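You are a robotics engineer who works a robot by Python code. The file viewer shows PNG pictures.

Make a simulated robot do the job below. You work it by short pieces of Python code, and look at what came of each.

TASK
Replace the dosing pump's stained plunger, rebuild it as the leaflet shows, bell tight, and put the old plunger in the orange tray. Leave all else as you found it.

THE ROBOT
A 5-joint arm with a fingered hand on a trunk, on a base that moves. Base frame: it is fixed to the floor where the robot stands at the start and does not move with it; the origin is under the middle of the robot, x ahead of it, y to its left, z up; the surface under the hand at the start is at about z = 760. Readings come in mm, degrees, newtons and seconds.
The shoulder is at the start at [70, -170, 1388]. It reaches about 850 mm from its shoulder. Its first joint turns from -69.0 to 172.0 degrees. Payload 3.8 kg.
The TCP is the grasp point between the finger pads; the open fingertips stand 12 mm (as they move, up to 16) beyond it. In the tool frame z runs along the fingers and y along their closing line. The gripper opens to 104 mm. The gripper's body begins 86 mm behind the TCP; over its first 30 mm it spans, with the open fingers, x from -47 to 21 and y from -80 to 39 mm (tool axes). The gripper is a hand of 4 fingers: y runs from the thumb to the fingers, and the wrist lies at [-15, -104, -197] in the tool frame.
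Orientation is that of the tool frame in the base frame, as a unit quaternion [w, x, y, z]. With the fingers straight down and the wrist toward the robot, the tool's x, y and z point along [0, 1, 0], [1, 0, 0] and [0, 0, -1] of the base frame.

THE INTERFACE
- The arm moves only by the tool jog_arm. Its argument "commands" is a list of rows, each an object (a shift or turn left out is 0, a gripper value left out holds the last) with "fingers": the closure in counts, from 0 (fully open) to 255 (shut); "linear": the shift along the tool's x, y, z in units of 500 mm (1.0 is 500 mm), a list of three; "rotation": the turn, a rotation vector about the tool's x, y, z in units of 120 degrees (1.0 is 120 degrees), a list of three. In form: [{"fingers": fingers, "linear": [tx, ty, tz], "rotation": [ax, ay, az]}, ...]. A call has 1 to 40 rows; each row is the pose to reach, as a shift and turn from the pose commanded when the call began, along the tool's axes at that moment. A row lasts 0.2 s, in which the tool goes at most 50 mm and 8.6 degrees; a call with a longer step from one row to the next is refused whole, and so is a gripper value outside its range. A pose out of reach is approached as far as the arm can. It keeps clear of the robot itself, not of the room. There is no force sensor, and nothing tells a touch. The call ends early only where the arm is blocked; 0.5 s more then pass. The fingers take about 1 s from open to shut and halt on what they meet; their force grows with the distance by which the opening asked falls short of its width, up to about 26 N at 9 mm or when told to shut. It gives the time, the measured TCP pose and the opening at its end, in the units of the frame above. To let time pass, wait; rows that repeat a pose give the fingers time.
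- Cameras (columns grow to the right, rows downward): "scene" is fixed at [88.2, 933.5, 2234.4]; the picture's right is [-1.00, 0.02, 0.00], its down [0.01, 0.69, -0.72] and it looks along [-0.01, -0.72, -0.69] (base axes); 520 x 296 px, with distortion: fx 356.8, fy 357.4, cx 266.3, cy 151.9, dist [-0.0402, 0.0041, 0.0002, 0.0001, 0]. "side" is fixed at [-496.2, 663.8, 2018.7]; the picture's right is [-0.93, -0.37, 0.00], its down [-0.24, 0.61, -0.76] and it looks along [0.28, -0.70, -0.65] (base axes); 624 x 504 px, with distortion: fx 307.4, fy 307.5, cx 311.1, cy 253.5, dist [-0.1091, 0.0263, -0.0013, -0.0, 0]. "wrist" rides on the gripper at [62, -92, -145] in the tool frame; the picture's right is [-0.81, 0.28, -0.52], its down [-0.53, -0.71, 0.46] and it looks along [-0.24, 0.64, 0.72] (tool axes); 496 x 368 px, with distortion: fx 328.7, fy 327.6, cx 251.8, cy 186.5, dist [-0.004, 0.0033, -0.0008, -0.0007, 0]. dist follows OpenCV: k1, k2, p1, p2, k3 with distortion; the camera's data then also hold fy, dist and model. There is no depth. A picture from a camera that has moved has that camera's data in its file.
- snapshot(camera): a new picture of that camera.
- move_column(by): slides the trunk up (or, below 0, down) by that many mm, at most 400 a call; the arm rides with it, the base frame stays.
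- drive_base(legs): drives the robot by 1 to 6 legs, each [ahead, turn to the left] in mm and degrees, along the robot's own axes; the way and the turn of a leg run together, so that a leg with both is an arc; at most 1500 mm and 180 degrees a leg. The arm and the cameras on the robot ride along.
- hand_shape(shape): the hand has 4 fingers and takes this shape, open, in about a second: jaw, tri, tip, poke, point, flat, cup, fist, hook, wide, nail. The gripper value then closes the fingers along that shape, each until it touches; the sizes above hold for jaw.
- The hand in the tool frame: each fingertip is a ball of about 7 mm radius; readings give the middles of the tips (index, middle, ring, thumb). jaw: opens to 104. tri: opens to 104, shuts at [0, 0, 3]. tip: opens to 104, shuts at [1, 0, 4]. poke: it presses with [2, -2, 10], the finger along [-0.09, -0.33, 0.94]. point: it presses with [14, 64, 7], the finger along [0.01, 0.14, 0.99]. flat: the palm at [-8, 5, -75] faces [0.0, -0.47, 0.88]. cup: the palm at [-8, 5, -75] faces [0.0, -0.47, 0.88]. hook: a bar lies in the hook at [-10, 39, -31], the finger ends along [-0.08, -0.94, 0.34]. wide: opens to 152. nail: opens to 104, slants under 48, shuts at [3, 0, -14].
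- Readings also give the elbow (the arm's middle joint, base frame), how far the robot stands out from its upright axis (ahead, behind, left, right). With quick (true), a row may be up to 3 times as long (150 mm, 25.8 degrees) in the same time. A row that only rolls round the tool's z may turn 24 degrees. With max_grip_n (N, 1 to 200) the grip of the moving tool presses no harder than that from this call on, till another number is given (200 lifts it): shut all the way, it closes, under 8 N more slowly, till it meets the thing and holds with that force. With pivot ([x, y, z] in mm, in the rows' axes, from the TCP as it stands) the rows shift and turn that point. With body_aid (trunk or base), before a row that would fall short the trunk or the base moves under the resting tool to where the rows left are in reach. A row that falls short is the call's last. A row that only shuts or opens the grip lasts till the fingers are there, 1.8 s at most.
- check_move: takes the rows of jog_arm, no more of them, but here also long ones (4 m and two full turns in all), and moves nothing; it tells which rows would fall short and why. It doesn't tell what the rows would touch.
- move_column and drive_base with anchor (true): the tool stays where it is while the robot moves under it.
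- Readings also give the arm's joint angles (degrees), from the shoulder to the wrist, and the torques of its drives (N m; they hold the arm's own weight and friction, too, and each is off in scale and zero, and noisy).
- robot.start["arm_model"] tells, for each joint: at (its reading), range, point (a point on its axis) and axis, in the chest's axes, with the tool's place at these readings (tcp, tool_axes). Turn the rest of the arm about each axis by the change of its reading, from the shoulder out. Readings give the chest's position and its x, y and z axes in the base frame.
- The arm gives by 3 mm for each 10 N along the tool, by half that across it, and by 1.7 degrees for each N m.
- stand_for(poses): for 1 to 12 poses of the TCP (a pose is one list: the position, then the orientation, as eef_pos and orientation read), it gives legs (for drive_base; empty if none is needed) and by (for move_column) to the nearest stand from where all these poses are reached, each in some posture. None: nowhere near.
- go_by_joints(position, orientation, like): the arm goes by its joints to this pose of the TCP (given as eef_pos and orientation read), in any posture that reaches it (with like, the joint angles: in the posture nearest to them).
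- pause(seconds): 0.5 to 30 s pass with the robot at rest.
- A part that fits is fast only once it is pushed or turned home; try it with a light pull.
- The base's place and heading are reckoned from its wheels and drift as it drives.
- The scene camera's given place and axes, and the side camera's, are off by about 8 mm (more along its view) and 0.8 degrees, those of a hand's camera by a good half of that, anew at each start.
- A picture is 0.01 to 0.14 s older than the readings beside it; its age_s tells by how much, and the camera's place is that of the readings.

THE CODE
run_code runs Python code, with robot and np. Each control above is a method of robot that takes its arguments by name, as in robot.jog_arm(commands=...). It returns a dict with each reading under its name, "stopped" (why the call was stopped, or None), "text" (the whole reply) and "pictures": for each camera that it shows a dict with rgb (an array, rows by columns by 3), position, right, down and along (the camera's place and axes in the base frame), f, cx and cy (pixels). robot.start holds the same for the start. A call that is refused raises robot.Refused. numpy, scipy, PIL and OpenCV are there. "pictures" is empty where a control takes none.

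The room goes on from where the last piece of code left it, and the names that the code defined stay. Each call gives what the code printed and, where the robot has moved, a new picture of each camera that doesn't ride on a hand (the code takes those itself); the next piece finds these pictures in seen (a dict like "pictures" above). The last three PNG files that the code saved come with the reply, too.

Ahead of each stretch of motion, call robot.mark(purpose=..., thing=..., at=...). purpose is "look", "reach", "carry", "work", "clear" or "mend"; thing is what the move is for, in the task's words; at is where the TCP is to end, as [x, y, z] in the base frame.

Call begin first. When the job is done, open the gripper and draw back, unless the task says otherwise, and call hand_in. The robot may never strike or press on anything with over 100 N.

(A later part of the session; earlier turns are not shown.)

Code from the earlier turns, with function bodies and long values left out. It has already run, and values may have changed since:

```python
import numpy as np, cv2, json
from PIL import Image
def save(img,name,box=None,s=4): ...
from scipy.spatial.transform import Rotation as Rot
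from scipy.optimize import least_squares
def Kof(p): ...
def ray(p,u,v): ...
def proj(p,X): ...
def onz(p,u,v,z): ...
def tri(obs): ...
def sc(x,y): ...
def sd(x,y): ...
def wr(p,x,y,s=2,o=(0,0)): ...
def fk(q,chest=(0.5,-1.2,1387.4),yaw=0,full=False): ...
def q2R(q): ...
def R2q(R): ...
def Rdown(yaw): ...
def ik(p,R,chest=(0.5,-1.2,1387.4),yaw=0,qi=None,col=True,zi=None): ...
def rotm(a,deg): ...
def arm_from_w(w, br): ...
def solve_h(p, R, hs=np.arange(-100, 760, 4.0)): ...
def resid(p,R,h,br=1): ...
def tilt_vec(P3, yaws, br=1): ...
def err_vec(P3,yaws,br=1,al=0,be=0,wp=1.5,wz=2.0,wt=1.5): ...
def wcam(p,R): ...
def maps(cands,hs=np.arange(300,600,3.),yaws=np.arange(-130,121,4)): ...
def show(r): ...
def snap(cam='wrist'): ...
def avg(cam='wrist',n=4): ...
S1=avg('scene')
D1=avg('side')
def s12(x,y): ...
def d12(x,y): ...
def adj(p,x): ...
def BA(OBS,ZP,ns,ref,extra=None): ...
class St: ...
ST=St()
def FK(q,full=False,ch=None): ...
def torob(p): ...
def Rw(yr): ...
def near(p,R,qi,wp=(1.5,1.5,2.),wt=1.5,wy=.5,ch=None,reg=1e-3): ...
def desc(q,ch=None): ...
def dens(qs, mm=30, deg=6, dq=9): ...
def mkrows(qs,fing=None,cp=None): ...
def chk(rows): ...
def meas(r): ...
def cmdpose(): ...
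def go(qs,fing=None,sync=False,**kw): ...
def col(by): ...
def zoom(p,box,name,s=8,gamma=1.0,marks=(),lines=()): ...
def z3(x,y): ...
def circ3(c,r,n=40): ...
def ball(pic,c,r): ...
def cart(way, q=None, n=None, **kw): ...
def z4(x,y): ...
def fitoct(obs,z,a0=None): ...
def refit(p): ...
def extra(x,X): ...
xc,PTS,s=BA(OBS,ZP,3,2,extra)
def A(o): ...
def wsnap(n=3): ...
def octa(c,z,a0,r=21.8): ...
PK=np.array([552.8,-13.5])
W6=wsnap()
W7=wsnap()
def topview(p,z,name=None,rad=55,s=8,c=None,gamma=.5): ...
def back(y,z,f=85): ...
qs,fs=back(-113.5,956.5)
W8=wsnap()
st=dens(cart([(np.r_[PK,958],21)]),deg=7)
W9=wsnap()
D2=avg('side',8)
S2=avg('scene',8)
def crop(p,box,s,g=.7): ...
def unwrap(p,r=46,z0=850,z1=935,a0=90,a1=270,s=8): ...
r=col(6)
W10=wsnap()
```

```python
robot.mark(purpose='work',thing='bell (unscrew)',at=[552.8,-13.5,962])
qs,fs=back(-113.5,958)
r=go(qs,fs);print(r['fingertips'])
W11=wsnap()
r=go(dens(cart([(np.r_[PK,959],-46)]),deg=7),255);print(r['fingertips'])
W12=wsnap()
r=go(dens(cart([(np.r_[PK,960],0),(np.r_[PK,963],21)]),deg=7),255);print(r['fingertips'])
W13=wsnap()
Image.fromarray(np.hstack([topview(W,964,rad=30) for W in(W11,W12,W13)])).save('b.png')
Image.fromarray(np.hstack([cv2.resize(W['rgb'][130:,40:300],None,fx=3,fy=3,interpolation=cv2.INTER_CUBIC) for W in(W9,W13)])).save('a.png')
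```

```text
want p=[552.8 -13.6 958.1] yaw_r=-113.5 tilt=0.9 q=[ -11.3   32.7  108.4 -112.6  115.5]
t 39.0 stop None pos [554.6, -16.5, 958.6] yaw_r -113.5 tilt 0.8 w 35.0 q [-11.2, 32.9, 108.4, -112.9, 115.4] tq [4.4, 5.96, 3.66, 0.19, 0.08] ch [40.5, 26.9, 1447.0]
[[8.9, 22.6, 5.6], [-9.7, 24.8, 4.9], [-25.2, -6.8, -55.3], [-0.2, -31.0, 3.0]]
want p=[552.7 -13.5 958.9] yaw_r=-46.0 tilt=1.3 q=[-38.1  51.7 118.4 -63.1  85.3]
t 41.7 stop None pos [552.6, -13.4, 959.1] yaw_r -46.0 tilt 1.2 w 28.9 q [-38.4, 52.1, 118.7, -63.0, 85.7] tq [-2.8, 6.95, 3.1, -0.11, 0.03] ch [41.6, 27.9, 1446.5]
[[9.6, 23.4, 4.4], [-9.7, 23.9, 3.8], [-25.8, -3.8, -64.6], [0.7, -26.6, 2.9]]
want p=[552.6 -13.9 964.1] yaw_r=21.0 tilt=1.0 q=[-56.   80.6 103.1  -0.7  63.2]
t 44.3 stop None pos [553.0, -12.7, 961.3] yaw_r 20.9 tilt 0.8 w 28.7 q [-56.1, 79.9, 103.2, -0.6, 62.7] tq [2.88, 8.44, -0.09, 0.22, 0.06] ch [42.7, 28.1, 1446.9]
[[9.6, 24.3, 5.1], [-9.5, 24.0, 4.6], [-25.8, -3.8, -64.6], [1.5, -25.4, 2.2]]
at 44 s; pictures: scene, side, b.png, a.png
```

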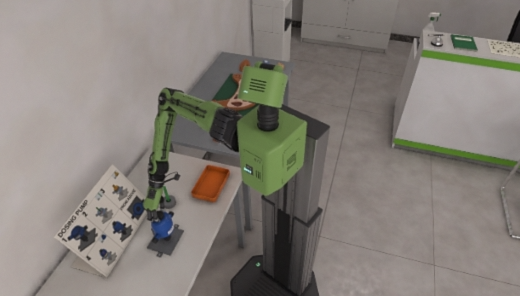

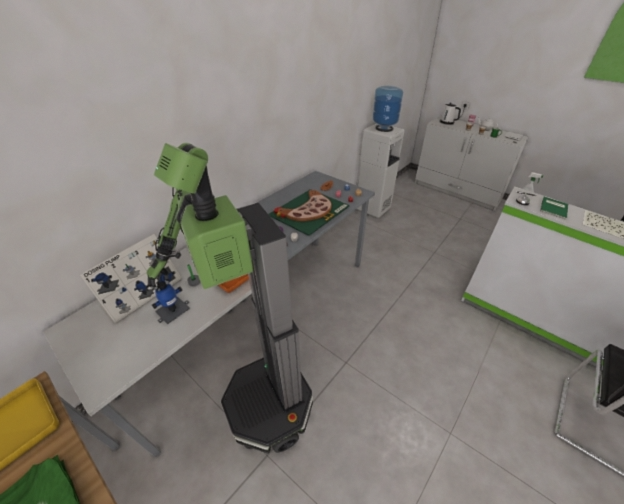

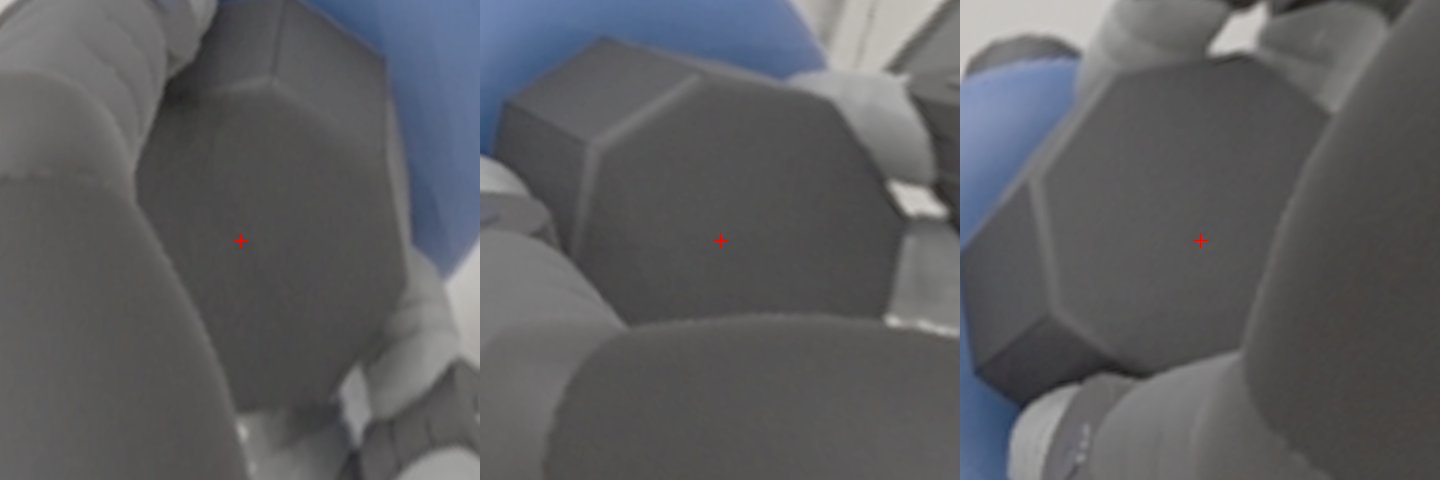

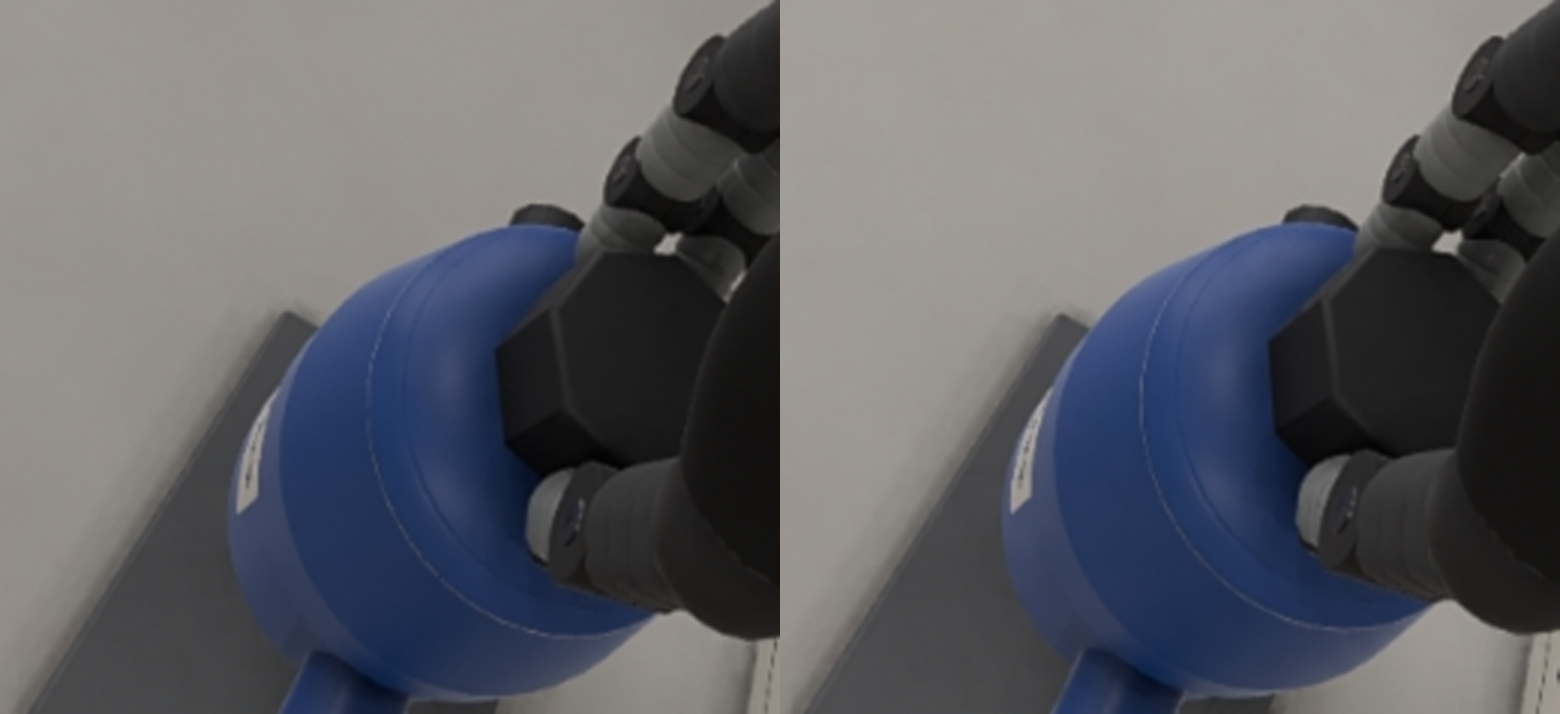

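```python
robot.mark(purpose='work',thing='bell (unscrew)',at=[552.8,-13.5,964])
qs,fs=back(-113.5,958.5)
r=go(qs,fs);print(r['fingertips'])
W14=wsnap()
r=go(dens(cart([(np.r_[PK,961],-10),(np.r_[PK,964.5],21)]),deg=7),255);print(r['fingertips'])
W15=wsnap()
Image.fromarray(np.hstack([topview(W,965,rad=30) for W in(W13,W14,W15)])).save('b.png')
Image.fromarray(np.hstack([cv2.resize(W['rgb'][130:,40:300],None,fx=3,fy=3,interpolation=cv2.INTER_CUBIC) for W in(W13,W15)])).save('a.png')
```

```text
want p=[552.8 -13.6 958.6] yaw_r=-113.5 tilt=0.9 q=[ -11.3   32.8  108.5 -112.7  115.5]
t 51.2 stop None pos [552.9, -15.1, 958.9] yaw_r -113.6 tilt 0.8 w 39.2 q [-11.1, 32.9, 108.5, -113.2, 115.3] tq [4.2, 5.66, 4.38, 0.24, 0.08] ch [39.1, 26.4, 1444.9]
[[8.7, 25.3, 4.1], [-8.3, 25.6, 5.5], [-24.7, -7.0, -55.7], [-0.4, -30.2, 2.7]]
want p=[552.7 -13.7 965.1] yaw_r=21.0 tilt=0.5 q=[-56.3  81.4 103.2  -0.7  64.1]
t 55.9 stop None pos [552.9, -11.9, 963.2] yaw_r 21.1 tilt 0.4 w 28.8 q [-56.4, 81.2, 103.2, -0.6, 63.8] tq [1.92, 8.52, 0.95, 0.52, 0.12] ch [43.3, 29.0, 1447.3]
[[9.3, 23.6, 3.7], [-8.9, 23.4, 4.8], [-24.8, -4.4, -66.1], [1.1, -27.0, 2.8]]
at 56 s; pictures: scene, side, b.png, a.png
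```

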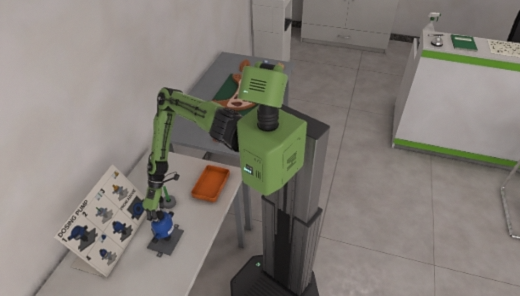

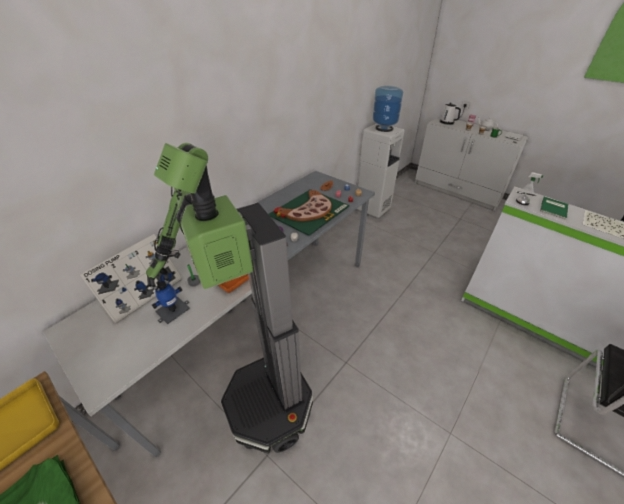

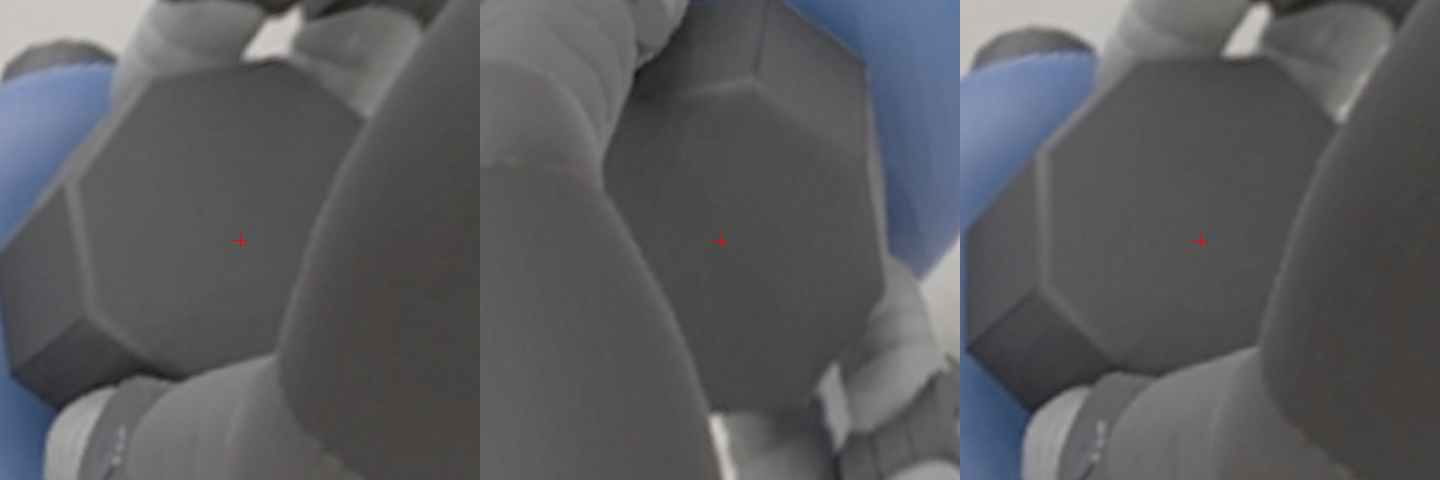

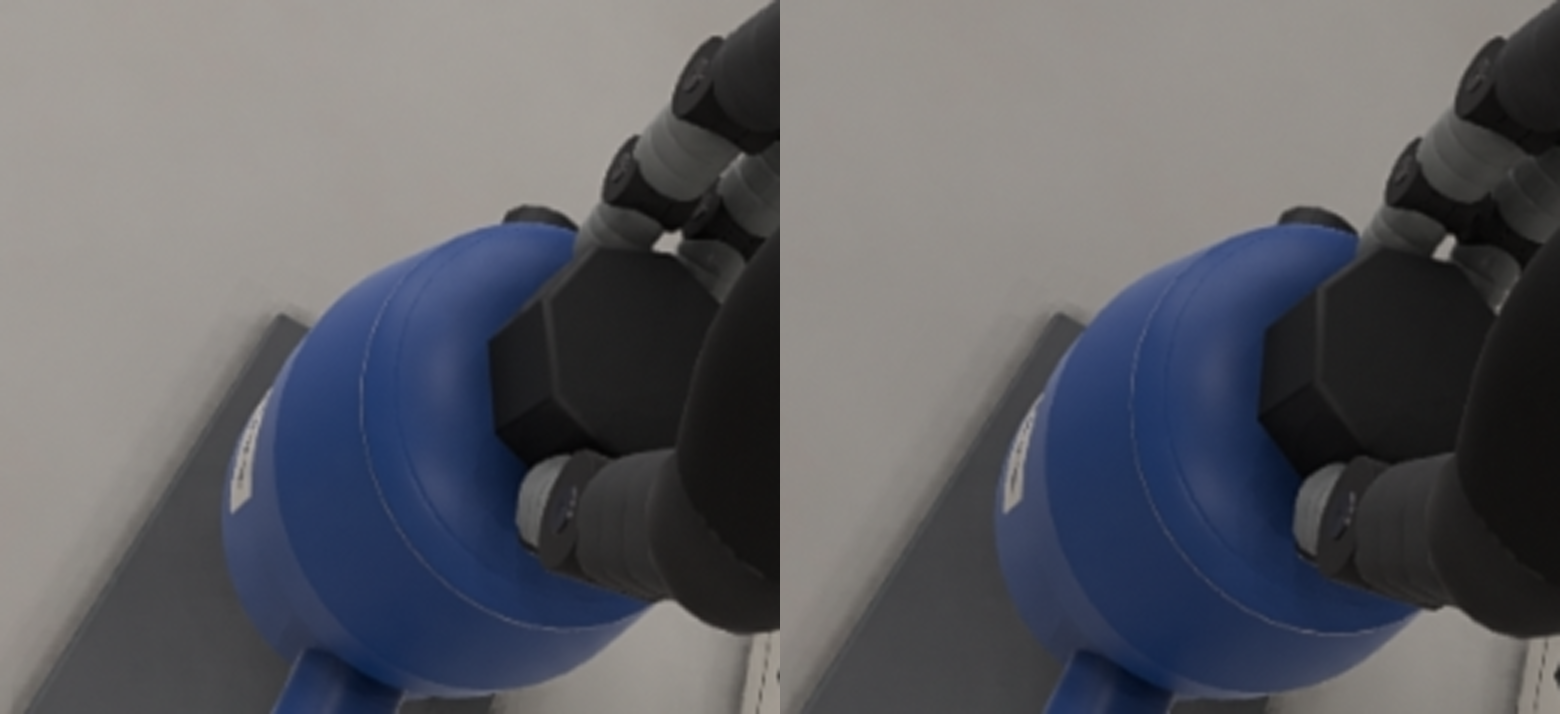

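```python
robot.mark(purpose='work',thing='bell (unscrew)',at=[552.8,-13.5,966])
qs,fs=back(-113.5,960)
r=go(qs,fs);print(r['fingertips'])
W16=wsnap()
r=go(dens(cart([(np.r_[PK,962.5],-10),(np.r_[PK,966],21)]),deg=7),255);print(r['fingertips'])
W17=wsnap()
Image.fromarray(np.hstack([topview(W,968,rad=30) for W in(W15,W16,W17)])).save('b.png')
Image.fromarray(np.hstack([cv2.resize(W['rgb'][130:,40:300],None,fx=3,fy=3,interpolation=cv2.INTER_CUBIC) for W in(W15,W17)])).save('a.png')
```

```text
want p=[552.8 -13.6 960.1] yaw_r=-113.5 tilt=0.8 q=[ -11.2   32.9  108.7 -113.   115.5]
t 62.8 stop None pos [554.2, -13.5, 961.2] yaw_r -113.5 tilt 0.8 w 37.2 q [-11.1, 32.9, 108.9, -113.4, 115.3] tq [3.71, 7.39, 3.93, -0.24, 0.19] ch [40.3, 27.0, 1446.2]
[[8.3, 23.2, 3.9], [-9.0, 24.8, 3.4], [-25.4, -6.8, -56.8], [0.5, -27.0, 3.2]]
want p=[552.8 -13.5 966. ] yaw_r=21.0 tilt=0.0 q=[-56.6  82.2 103.2  -0.6  65. ]
t 67.4 stop None pos [552.4, -13.1, 962.1] yaw_r 20.8 tilt 0.3 w 29.6 q [-56.7, 81.7, 103.4, -0.8, 64.7] tq [5.41, 9.86, -0.35, 0.01, 0.0] ch [41.7, 27.7, 1445.8]
[[9.0, 23.4, 4.0], [-7.9, 24.8, 5.1], [-24.5, -3.7, -64.5], [-0.5, -26.7, 3.3]]
at 67 s; pictures: scene, side, b.png, a.png
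```

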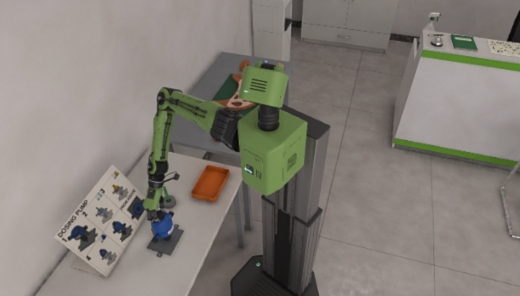

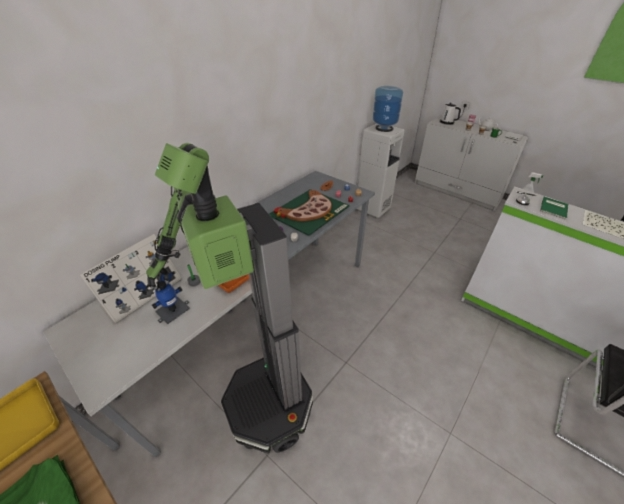

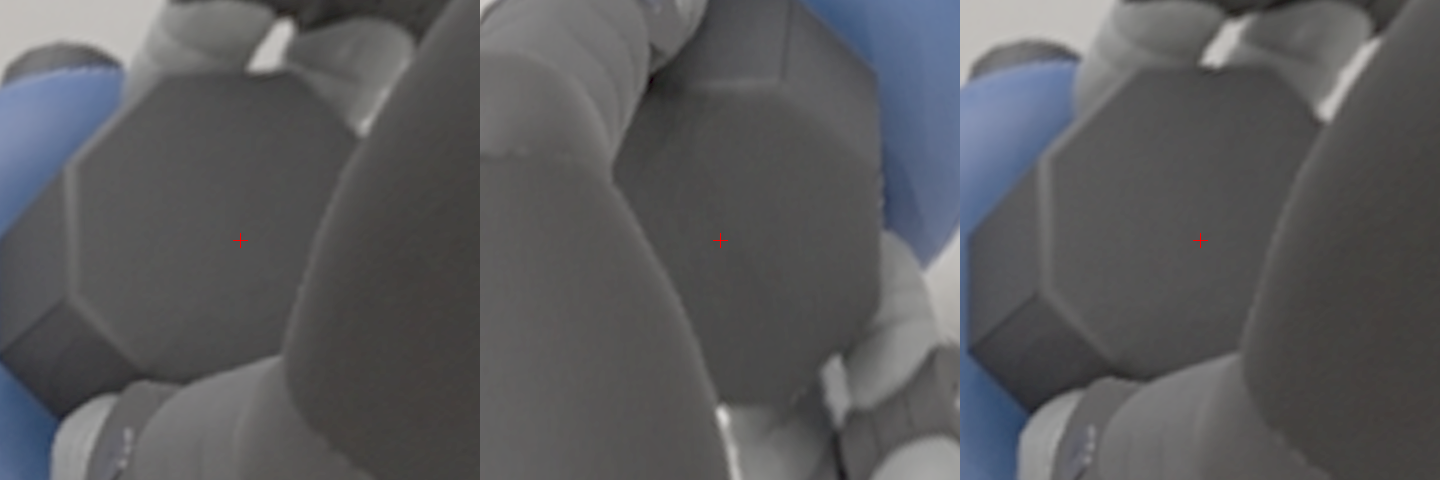

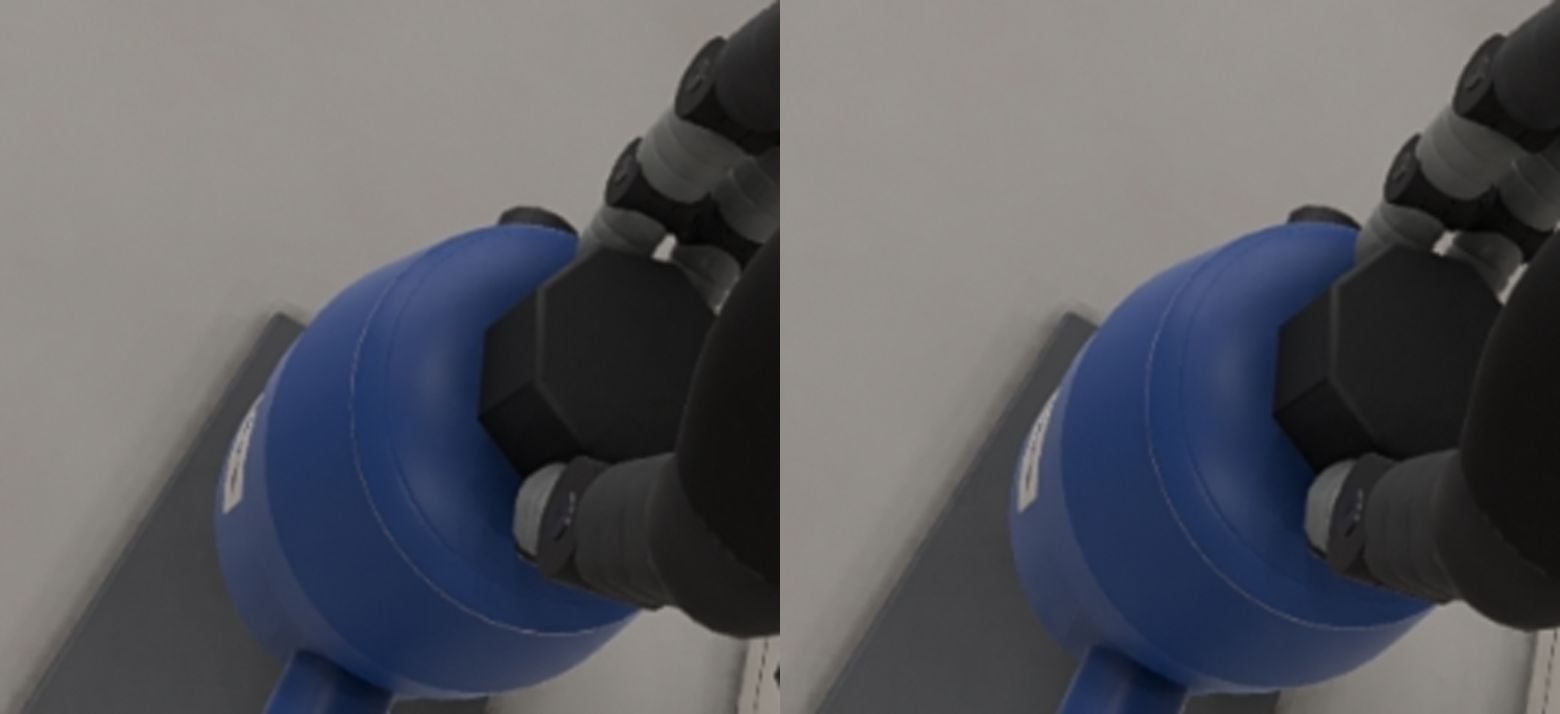

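```python
def gray(p): return p['rgb'].astype(np.float32)
def track(ref,img,uv,h=7,search=12):
    a=gray(ref);b=gray(img);u,v=uv
    T=cv2.getRectSubPix(a,(2*h+1,2*h+1),(u,v));Sx=cv2.getRectSubPix(b,(2*(h+search)+1,)*2,(u,v))
    T=cv2.resize(T,None,fx=8,fy=8,interpolation=cv2.INTER_CUBIC);Sx=cv2.resize(Sx,None,fx=8,fy=8,interpolation=cv2.INTER_CUBIC)
    m=cv2.matchTemplate(Sx,T,cv2.TM_CCOEFF_NORMED);_,c,_,l=cv2.minMaxLoc(m)
    return np.array([u+l[0]/8-search,v+l[1]/8-search]),c
def edgepts(p,pts,normals,w=4,mode='edge',ch=None):
    g=gray(p);out=[]
    t=np.arange(-w,w+.01,.125)
    for P_,n in zip(pts,normals):
        prof=0
        for o in(-1,0,1):
            xy=(P_+o*np.array([-n[1],n[0]])+t[:,None]*n).astype(np.float32)
            prof=prof+cv2.remap(g,xy[None,:,0],xy[None,:,1],cv2.INTER_CUBIC)[0]
        if mode=='edge': s=np.linalg.norm(prof[8:]-prof[:-8],axis=1);i=s.argmax()+4
        else: s=prof[6:-6,0]*2-prof[:-12,0]-prof[12:,0];i=s.argmax()+6
        out.append(t[i])
    return np.array(out)
ref=W7;ra=adj(ref,xc)
feat=[((130.5,233.5),765,5),((113.5,299),862,4),((215,198),885,3),((138,348),880,5),((173,362),872,4)]
X3=[onz(ra,u,v,z) for (u,v),z,h in feat]
def arc(c,r,z,a0,a1,n=40):
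    a=np.radians(np.linspace(a0,a1,n));return np.c_[c[0]+r*np.cos(a),c[1]+r*np.sin(a),np.full(n,z)]
def nrm(uv):
    d=np.gradient(uv,axis=0);d/=np.linalg.norm(d,axis=1)[:,None];return np.c_[-d[:,1],d[:,0]]
seam=[wr(W7,x,y,3,(40,130)) for x,y in((385,290),(352,400),(380,505),(450,595),(550,633),(600,629))]
for z in(925,930,935,940):
    X=np.array([onz(*A(o),z) for o in seam]);s=least_squares(lambda x:np.linalg.norm(X[:,:2]-x[:2],axis=1)-x[2],[552,-13,38]);print(z,s.x)
zoom(W7,(90,180,300,368),'a.png',5,.6,marks=[f[0] for f in feat])
```

```text
925 [556.7  -8.6  42.2]
930 [554.  -10.6  41. ]
935 [551.3 -12.5  39.8]
940 [548.7 -14.5  38.6]
at 67 s; pictures: a.png
```

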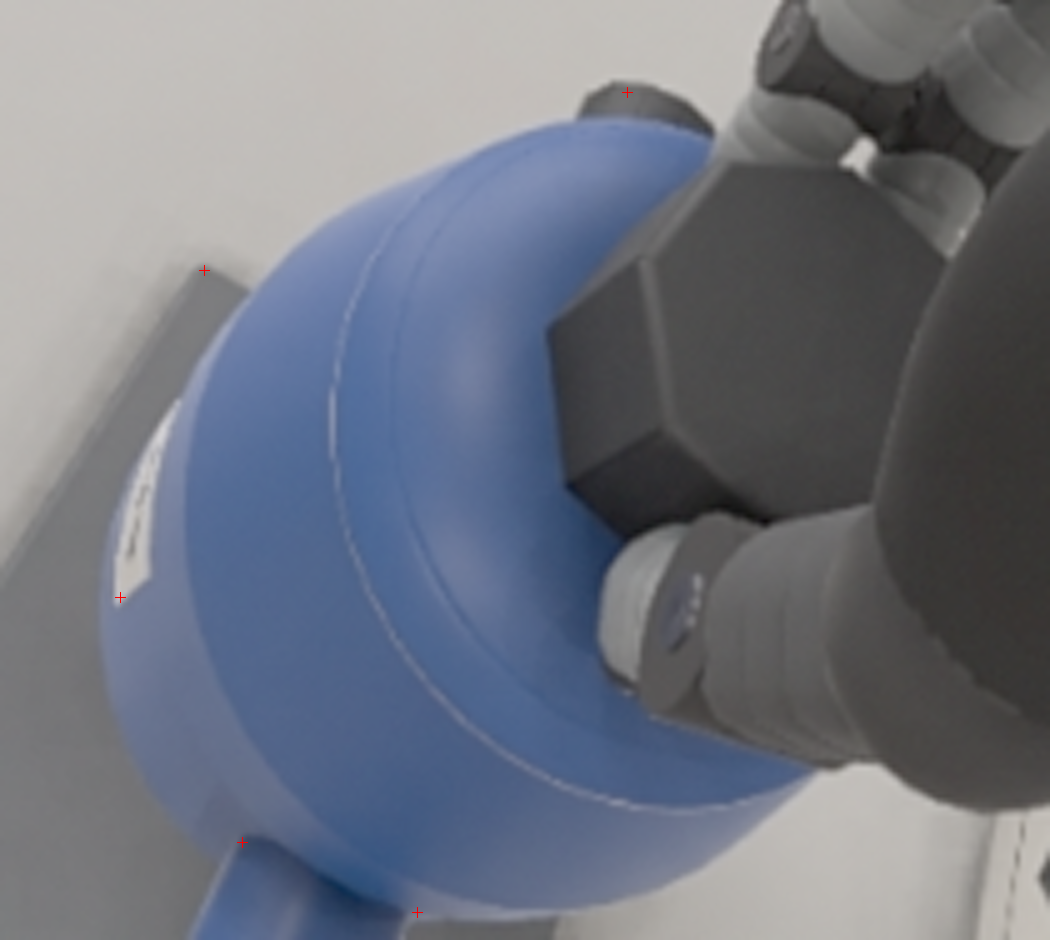

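```python
feat=[((130.5,233.5),765,5),((114.5,298),862,4),((212,196),885,3),((136,353),875,4),((293,352),775,6)]
save(W7['rgb'],'a.png',None,2)
X3=[onz(ra,u,v,z) for (u,v),z,h in feat]
def pert(c,x):
    c=dict(c);M=np.stack([c['right'],c['down'],c['along']],1);M=Rot.from_rotvec(np.radians(x[3:6])).as_matrix()@M
    c['position']=c['position']+x[:3];c['right'],c['down'],c['along']=M.T;return c
def ringz(W,ref=W7,verbose=False):
    ca=adj(W,xc);obs=[track(ref,W,f[0],f[2]) for f in feat]
    s=least_squares(lambda x:np.r_[np.concatenate([(proj(pert(ca,x),X)[0]-o[0])/.25 for X,o in zip(X3,obs)]),x[:3]/1.2,x[3:]/.1],np.zeros(6),loss='soft_l1')
    c=pert(ca,s.x);z=933.
    for it in range(3):
        uv=proj(c,arc((552.3,-11.8),40.2,z,165,285,60));n=nrm(uv);d=edgepts(W,uv,n,4,'line')
        dz=((proj(c,arc((552.3,-11.8),40.2,z+1,165,285,60))-uv)*n).sum(1)
        z+=least_squares(lambda k:(d-k*dz)/.3,[0],loss='soft_l1').x[0]
    return round(z,2),s.x.round(1),round(s.cost,1),round(float(np.median(np.abs(d))),2)
for nme in('W7','W9','W10','W13','W15','W17'): print(nme,ringz(eval(nme)))
```

```text
W7 (np.float64(930.74), array([0., 0., 0., 0., 0., 0.]), np.float64(0.0), 0.12)
W9 (np.float64(932.07), array([-0.1, -0.3,  0.5, -0. , -0. , -0.1]), np.float64(0.9), 0.12)
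W10 (np.float64(931.26), array([ 0.5,  0.6, -0.2,  0. ,  0. , -0. ]), np.float64(1.6), 0.12)
W13 (np.float64(932.15), array([ 0.3, -0.1,  0.5,  0. ,  0.1, -0. ]), np.float64(1.7), 0.25)
W15 (np.float64(933.23), array([ 0.4,  0.4, -0.5, -0. ,  0. , -0.2]), np.float64(2.5), 0.12)
W17 (np.float64(934.63), array([-0.9, -0.2,  0.2,  0. , -0. , -0.1]), np.float64(1.0), 0.12)
at 67 s; pictures: a.png
```

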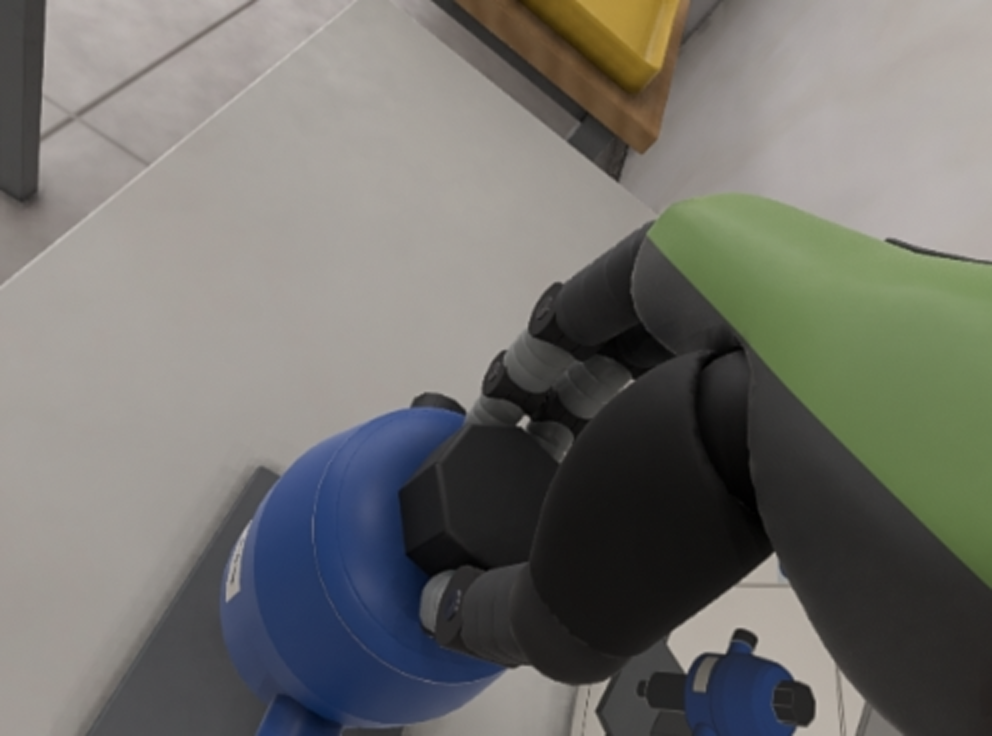

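```python
def stroke(z0,z1,z2):
    robot.mark(purpose='work',thing='bell (unscrew)',at=[552.8,-13.5,z2])
    qs,fs=back(-113.5,z0)
    r=go(qs,fs);Wa=wsnap(1)
    r=go(dens(cart([(np.r_[PK,z1],-10),(np.r_[PK,z2],21)]),deg=7),255);print(r['fingertips'])
    Wb=wsnap();print(ringz(Wb));return Wa,Wb
W18,W19=stroke(961,963,966.5)
Image.fromarray(np.hstack([topview(W,969,rad=30) for W in(W17,W18,W19)])).save('b.png')
Image.fromarray(np.hstack([cv2.resize(W['rgb'][130:,40:300],None,fx=3,fy=3,interpolation=cv2.INTER_CUBIC) for W in(W17,W19)])).save('a.png')
```

```text
want p=[552.8 -13.6 961.1] yaw_r=-113.5 tilt=0.7 q=[ -11.2   32.9  108.9 -113.2  115.5]
t 74.4 stop None pos [552.0, -16.1, 962.6] yaw_r -113.6 tilt 0.6 w 37.5 q [-11.2, 33.1, 109.0, -113.8, 115.5] tq [3.74, 5.9, 3.98, 0.34, 0.05] ch [39.4, 25.6, 1446.3]
want p=[552.8 -13.4 966.2] yaw_r=21.0 tilt=0.2 q=[-56.8  82.5 103.2  -0.6  65.3]
t 79.1 stop None pos [553.8, -11.7, 964.1] yaw_r 21.0 tilt 0.3 w 28.1 q [-56.6, 81.7, 103.3, -0.5, 64.5] tq [2.08, 6.89, 1.34, 0.22, 0.03] ch [41.6, 28.0, 1448.2]
[[8.7, 23.2, 3.8], [-8.5, 22.5, 4.6], [-25.8, -5.4, -66.3], [1.2, -28.2, 3.6]]
(np.float64(934.91), array([-0.1,  0. ,  0.1,  0. , -0.1,  0.1]), np.float64(1.5), 0.12)
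at 79 s; pictures: scene, side, b.png, a.png
```

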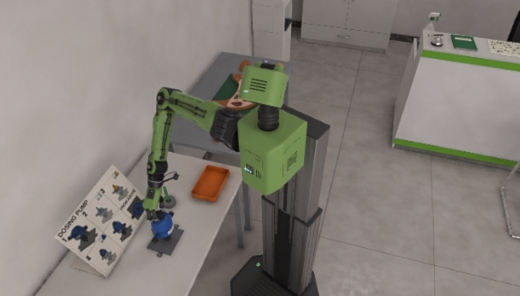

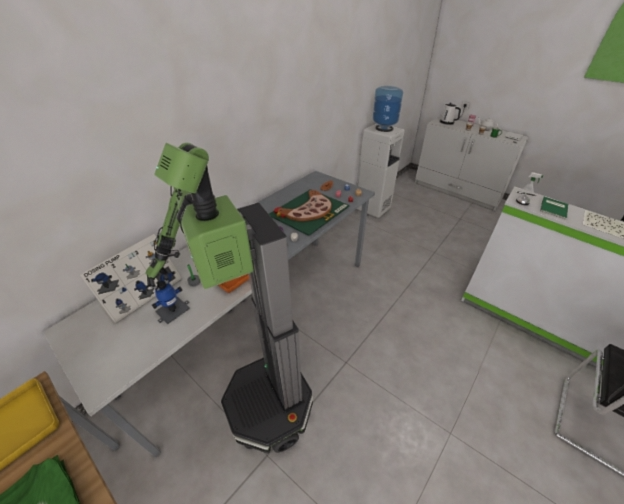

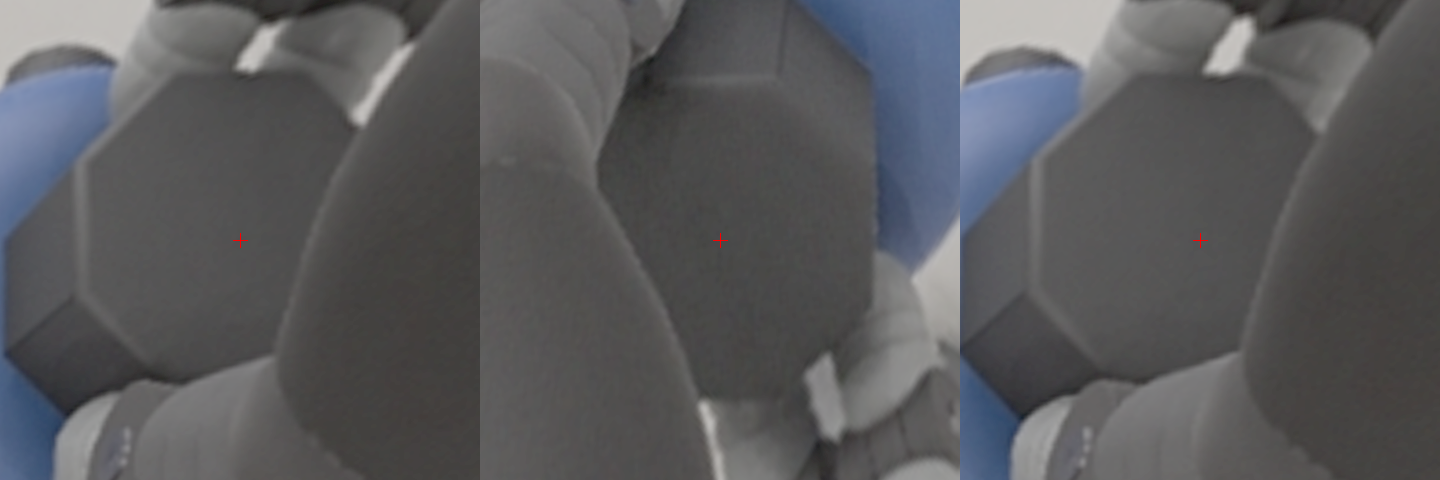

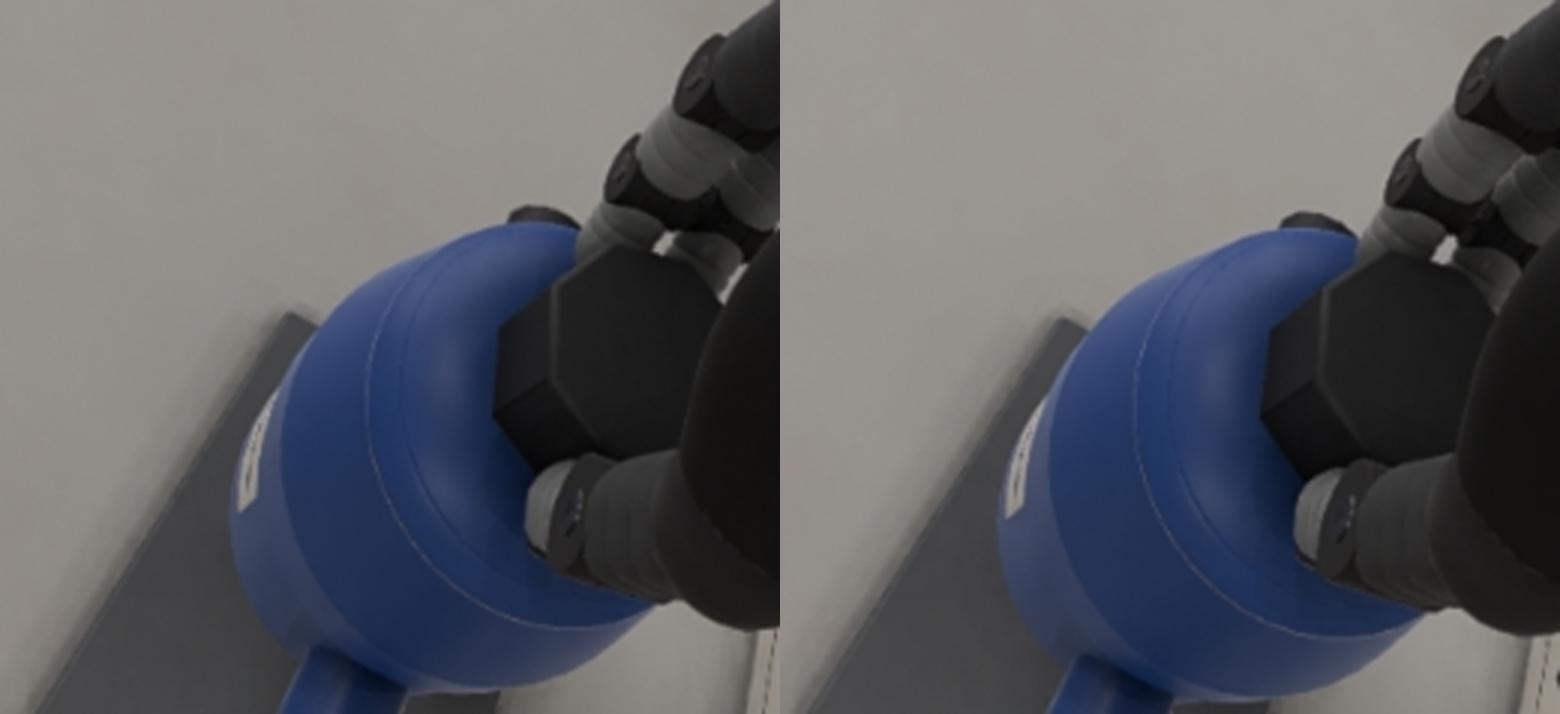

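```python
robot.mark(purpose='work',thing='bell (light pull)',at=[552.8,-13.5,971])
r=col(5);print(r['fingertips'])
W20=wsnap();print(ringz(W20))
Image.fromarray(np.hstack([cv2.resize(W['rgb'][130:,40:300],None,fx=3,fy=3,interpolation=cv2.INTER_CUBIC) for W in(W19,W20)])).save('a.png')
```

```text
want p=[552.8 -13.4 971.2] yaw_r=21.0 tilt=0.2 q=[-56.8  82.5 103.2  -0.6  65.3]
t 79.8 stop None pos [552.7, -14.6, 966.4] yaw_r 21.0 tilt 0.4 w 26.0 q [-56.7, 81.3, 103.2, -0.4, 64.0] tq [4.17, 9.86, 0.44, 0.56, 0.17] ch [44.6, 29.5, 1451.9]
[[9.7, 24.4, 5.2], [-9.5, 24.6, 6.3], [-25.0, -4.6, -64.1], [1.1, -26.6, 3.3]]
(np.float64(935.4), array([ 1.4,  1.4, -0.9, -0. ,  0. , -0.1]), np.float64(3.8), 0.12)
at 80 s; pictures: scene, side, a.png
```

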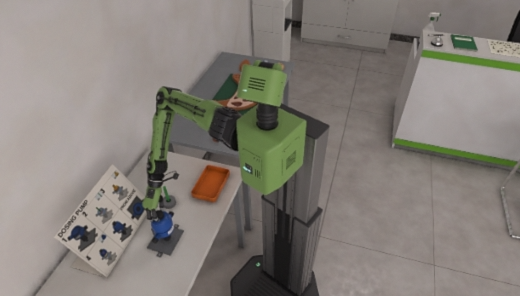

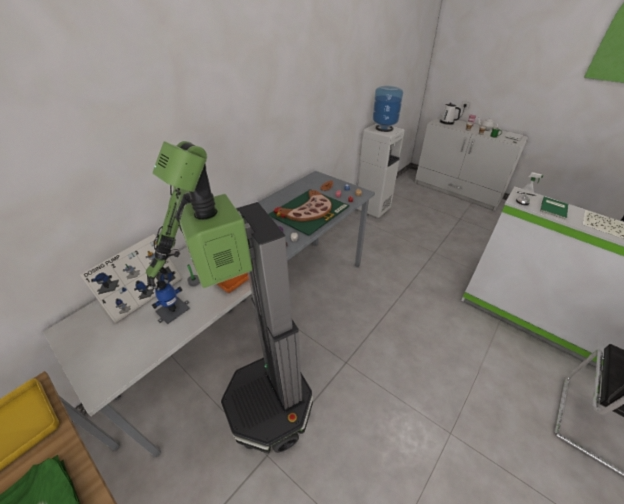

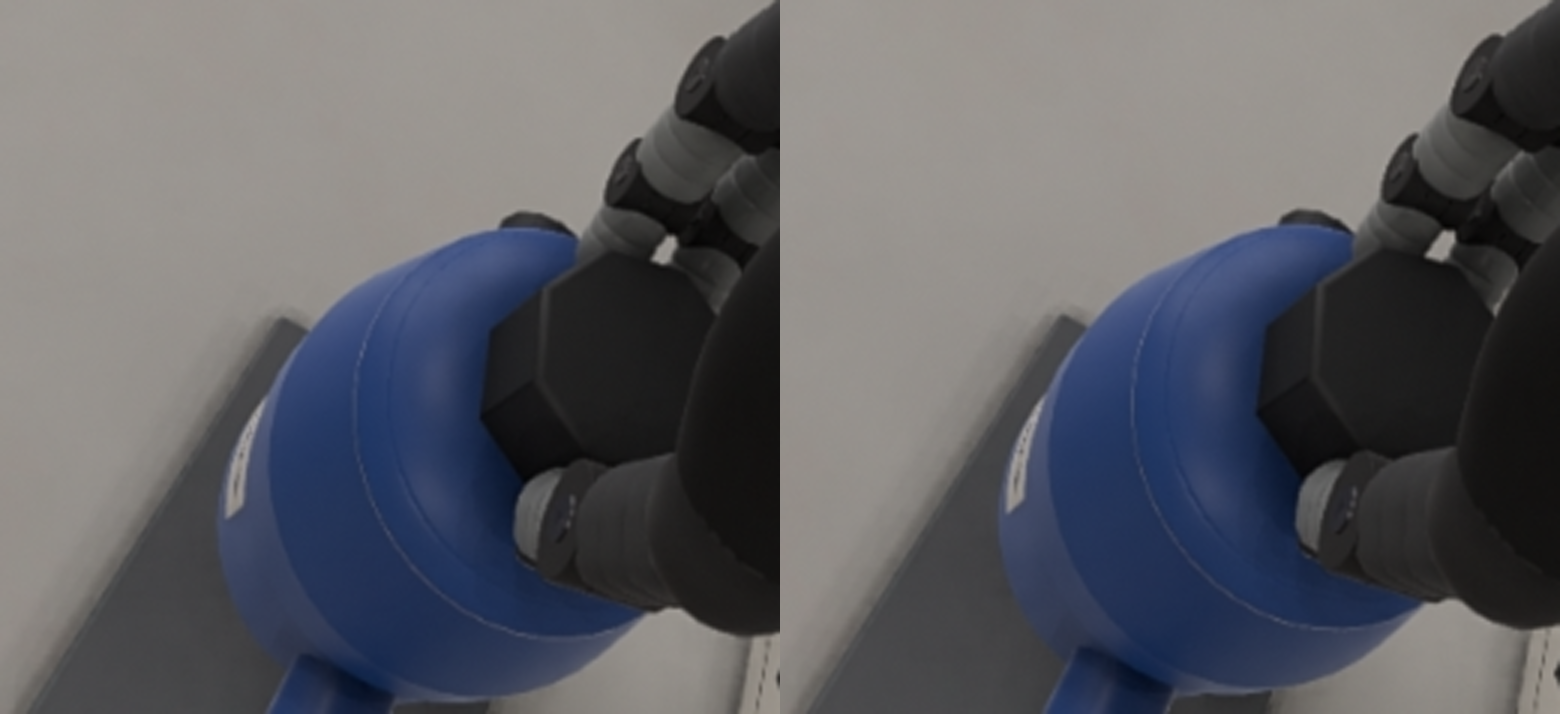

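```python
W21,W22=stroke(961.5,963.5,967.5)
Image.fromarray(np.hstack([topview(W,970,rad=30) for W in(W20,W21,W22)])).save('b.png')
Image.fromarray(np.hstack([cv2.resize(W['rgb'][130:,40:300],None,fx=3,fy=3,interpolation=cv2.INTER_CUBIC) for W in(W19,W22)])).save('a.png')
```

```text
want p=[552.8 -13.6 961.6] yaw_r=-113.5 tilt=1.0 q=[ -11.3   32.7  108.1 -112.4  115.5]
t 86.5 stop None pos [553.0, -15.4, 962.6] yaw_r -113.5 tilt 0.9 w 38.8 q [-11.3, 32.8, 108.2, -112.8, 115.3] tq [4.14, 6.33, 4.06, 0.37, 0.06] ch [39.4, 26.0, 1451.0]
want p=[552.6 -13.9 968.8] yaw_r=21.0 tilt=1.2 q=[-55.9  80.3 103.1  -0.7  62.9]
t 91.2 stop None pos [554.1, -13.0, 965.7] yaw_r 20.8 tilt 0.9 w 28.3 q [-56.0, 80.2, 103.2, -1.0, 62.9] tq [1.32, 7.5, 1.54, 0.78, 0.15] ch [41.2, 27.9, 1450.8]
[[8.8, 23.7, 4.0], [-8.1, 22.7, 5.3], [-25.4, -3.8, -66.7], [-0.1, -26.8, 3.5]]
(np.float64(936.35), array([ 0.3,  0.5, -0.2,  0. ,  0. , -0. ]), np.float64(0.6), 0.12)
at 91 s; pictures: scene, side, b.png, a.png
```

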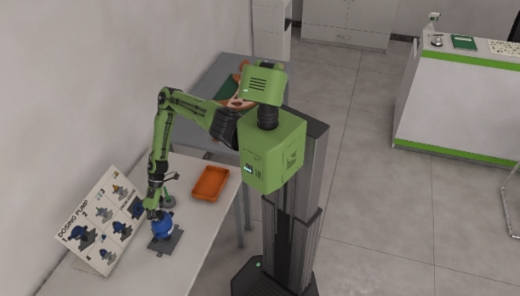

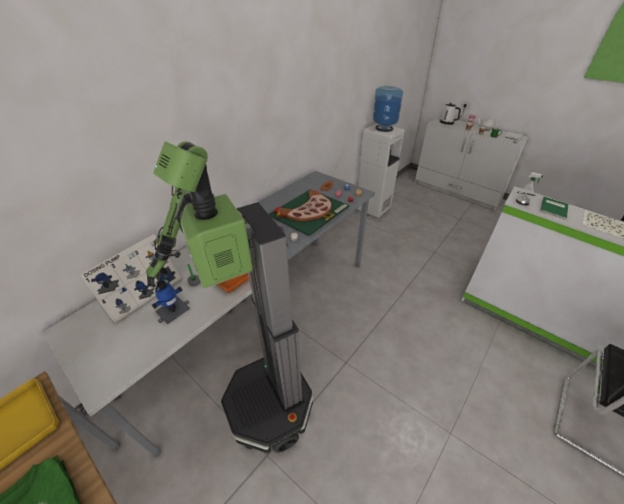

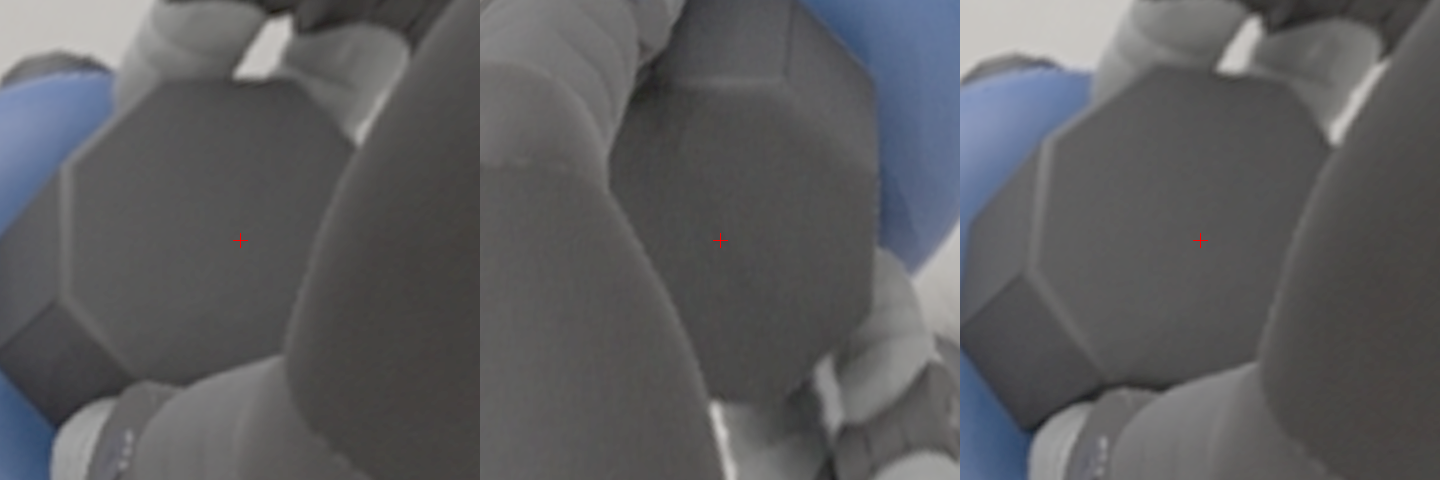

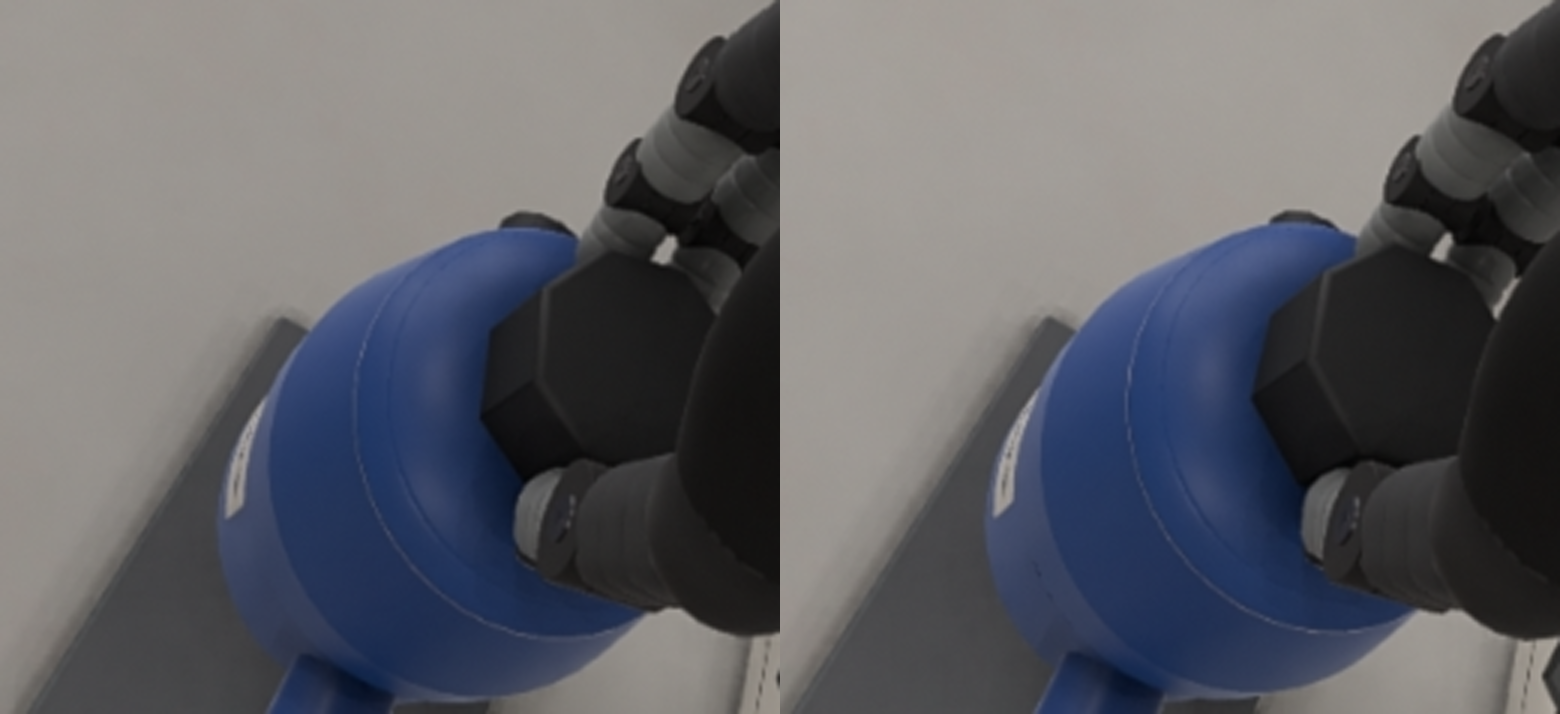

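```python
W23,W24=stroke(962.5,965,969.5)
Image.fromarray(np.hstack([topview(W,971,rad=30) for W in(W22,W23,W24)])).save('b.png')
Image.fromarray(np.hstack([cv2.resize(W['rgb'][130:,40:300],None,fx=3,fy=3,interpolation=cv2.INTER_CUBIC) for W in(W22,W24)])).save('a.png')
```

```text
want p=[552.8 -13.6 962.6] yaw_r=-113.5 tilt=0.9 q=[ -11.3   32.7  108.3 -112.5  115.5]
t 98.0 stop None pos [552.1, -14.8, 963.3] yaw_r -113.4 tilt 0.9 w 41.2 q [-11.3, 32.9, 108.5, -112.9, 115.2] tq [3.75, 6.48, 4.23, 0.16, 0.08] ch [40.3, 26.0, 1451.3]
want p=[552.7 -13.7 970.1] yaw_r=21.0 tilt=0.5 q=[-56.3  81.4 103.2  -0.7  64.1]
t 102.8 stop None pos [553.1, -14.0, 969.8] yaw_r 21.0 tilt 0.4 w 31.0 q [-56.4, 81.4, 103.3, -0.9, 64.0] tq [3.1, 7.8, 1.31, 0.3, 0.15] ch [40.4, 28.7, 1452.3]
[[7.9, 23.3, 3.7], [-8.9, 22.6, 4.9], [-24.7, -3.9, -65.6], [-0.7, -28.1, 2.6]]
(np.float64(936.38), array([-1.1, -0.4, -0.2, -0. , -0.1, -0.1]), np.float64(1.7), 0.62)
at 103 s; pictures: scene, side, b.png, a.png
```

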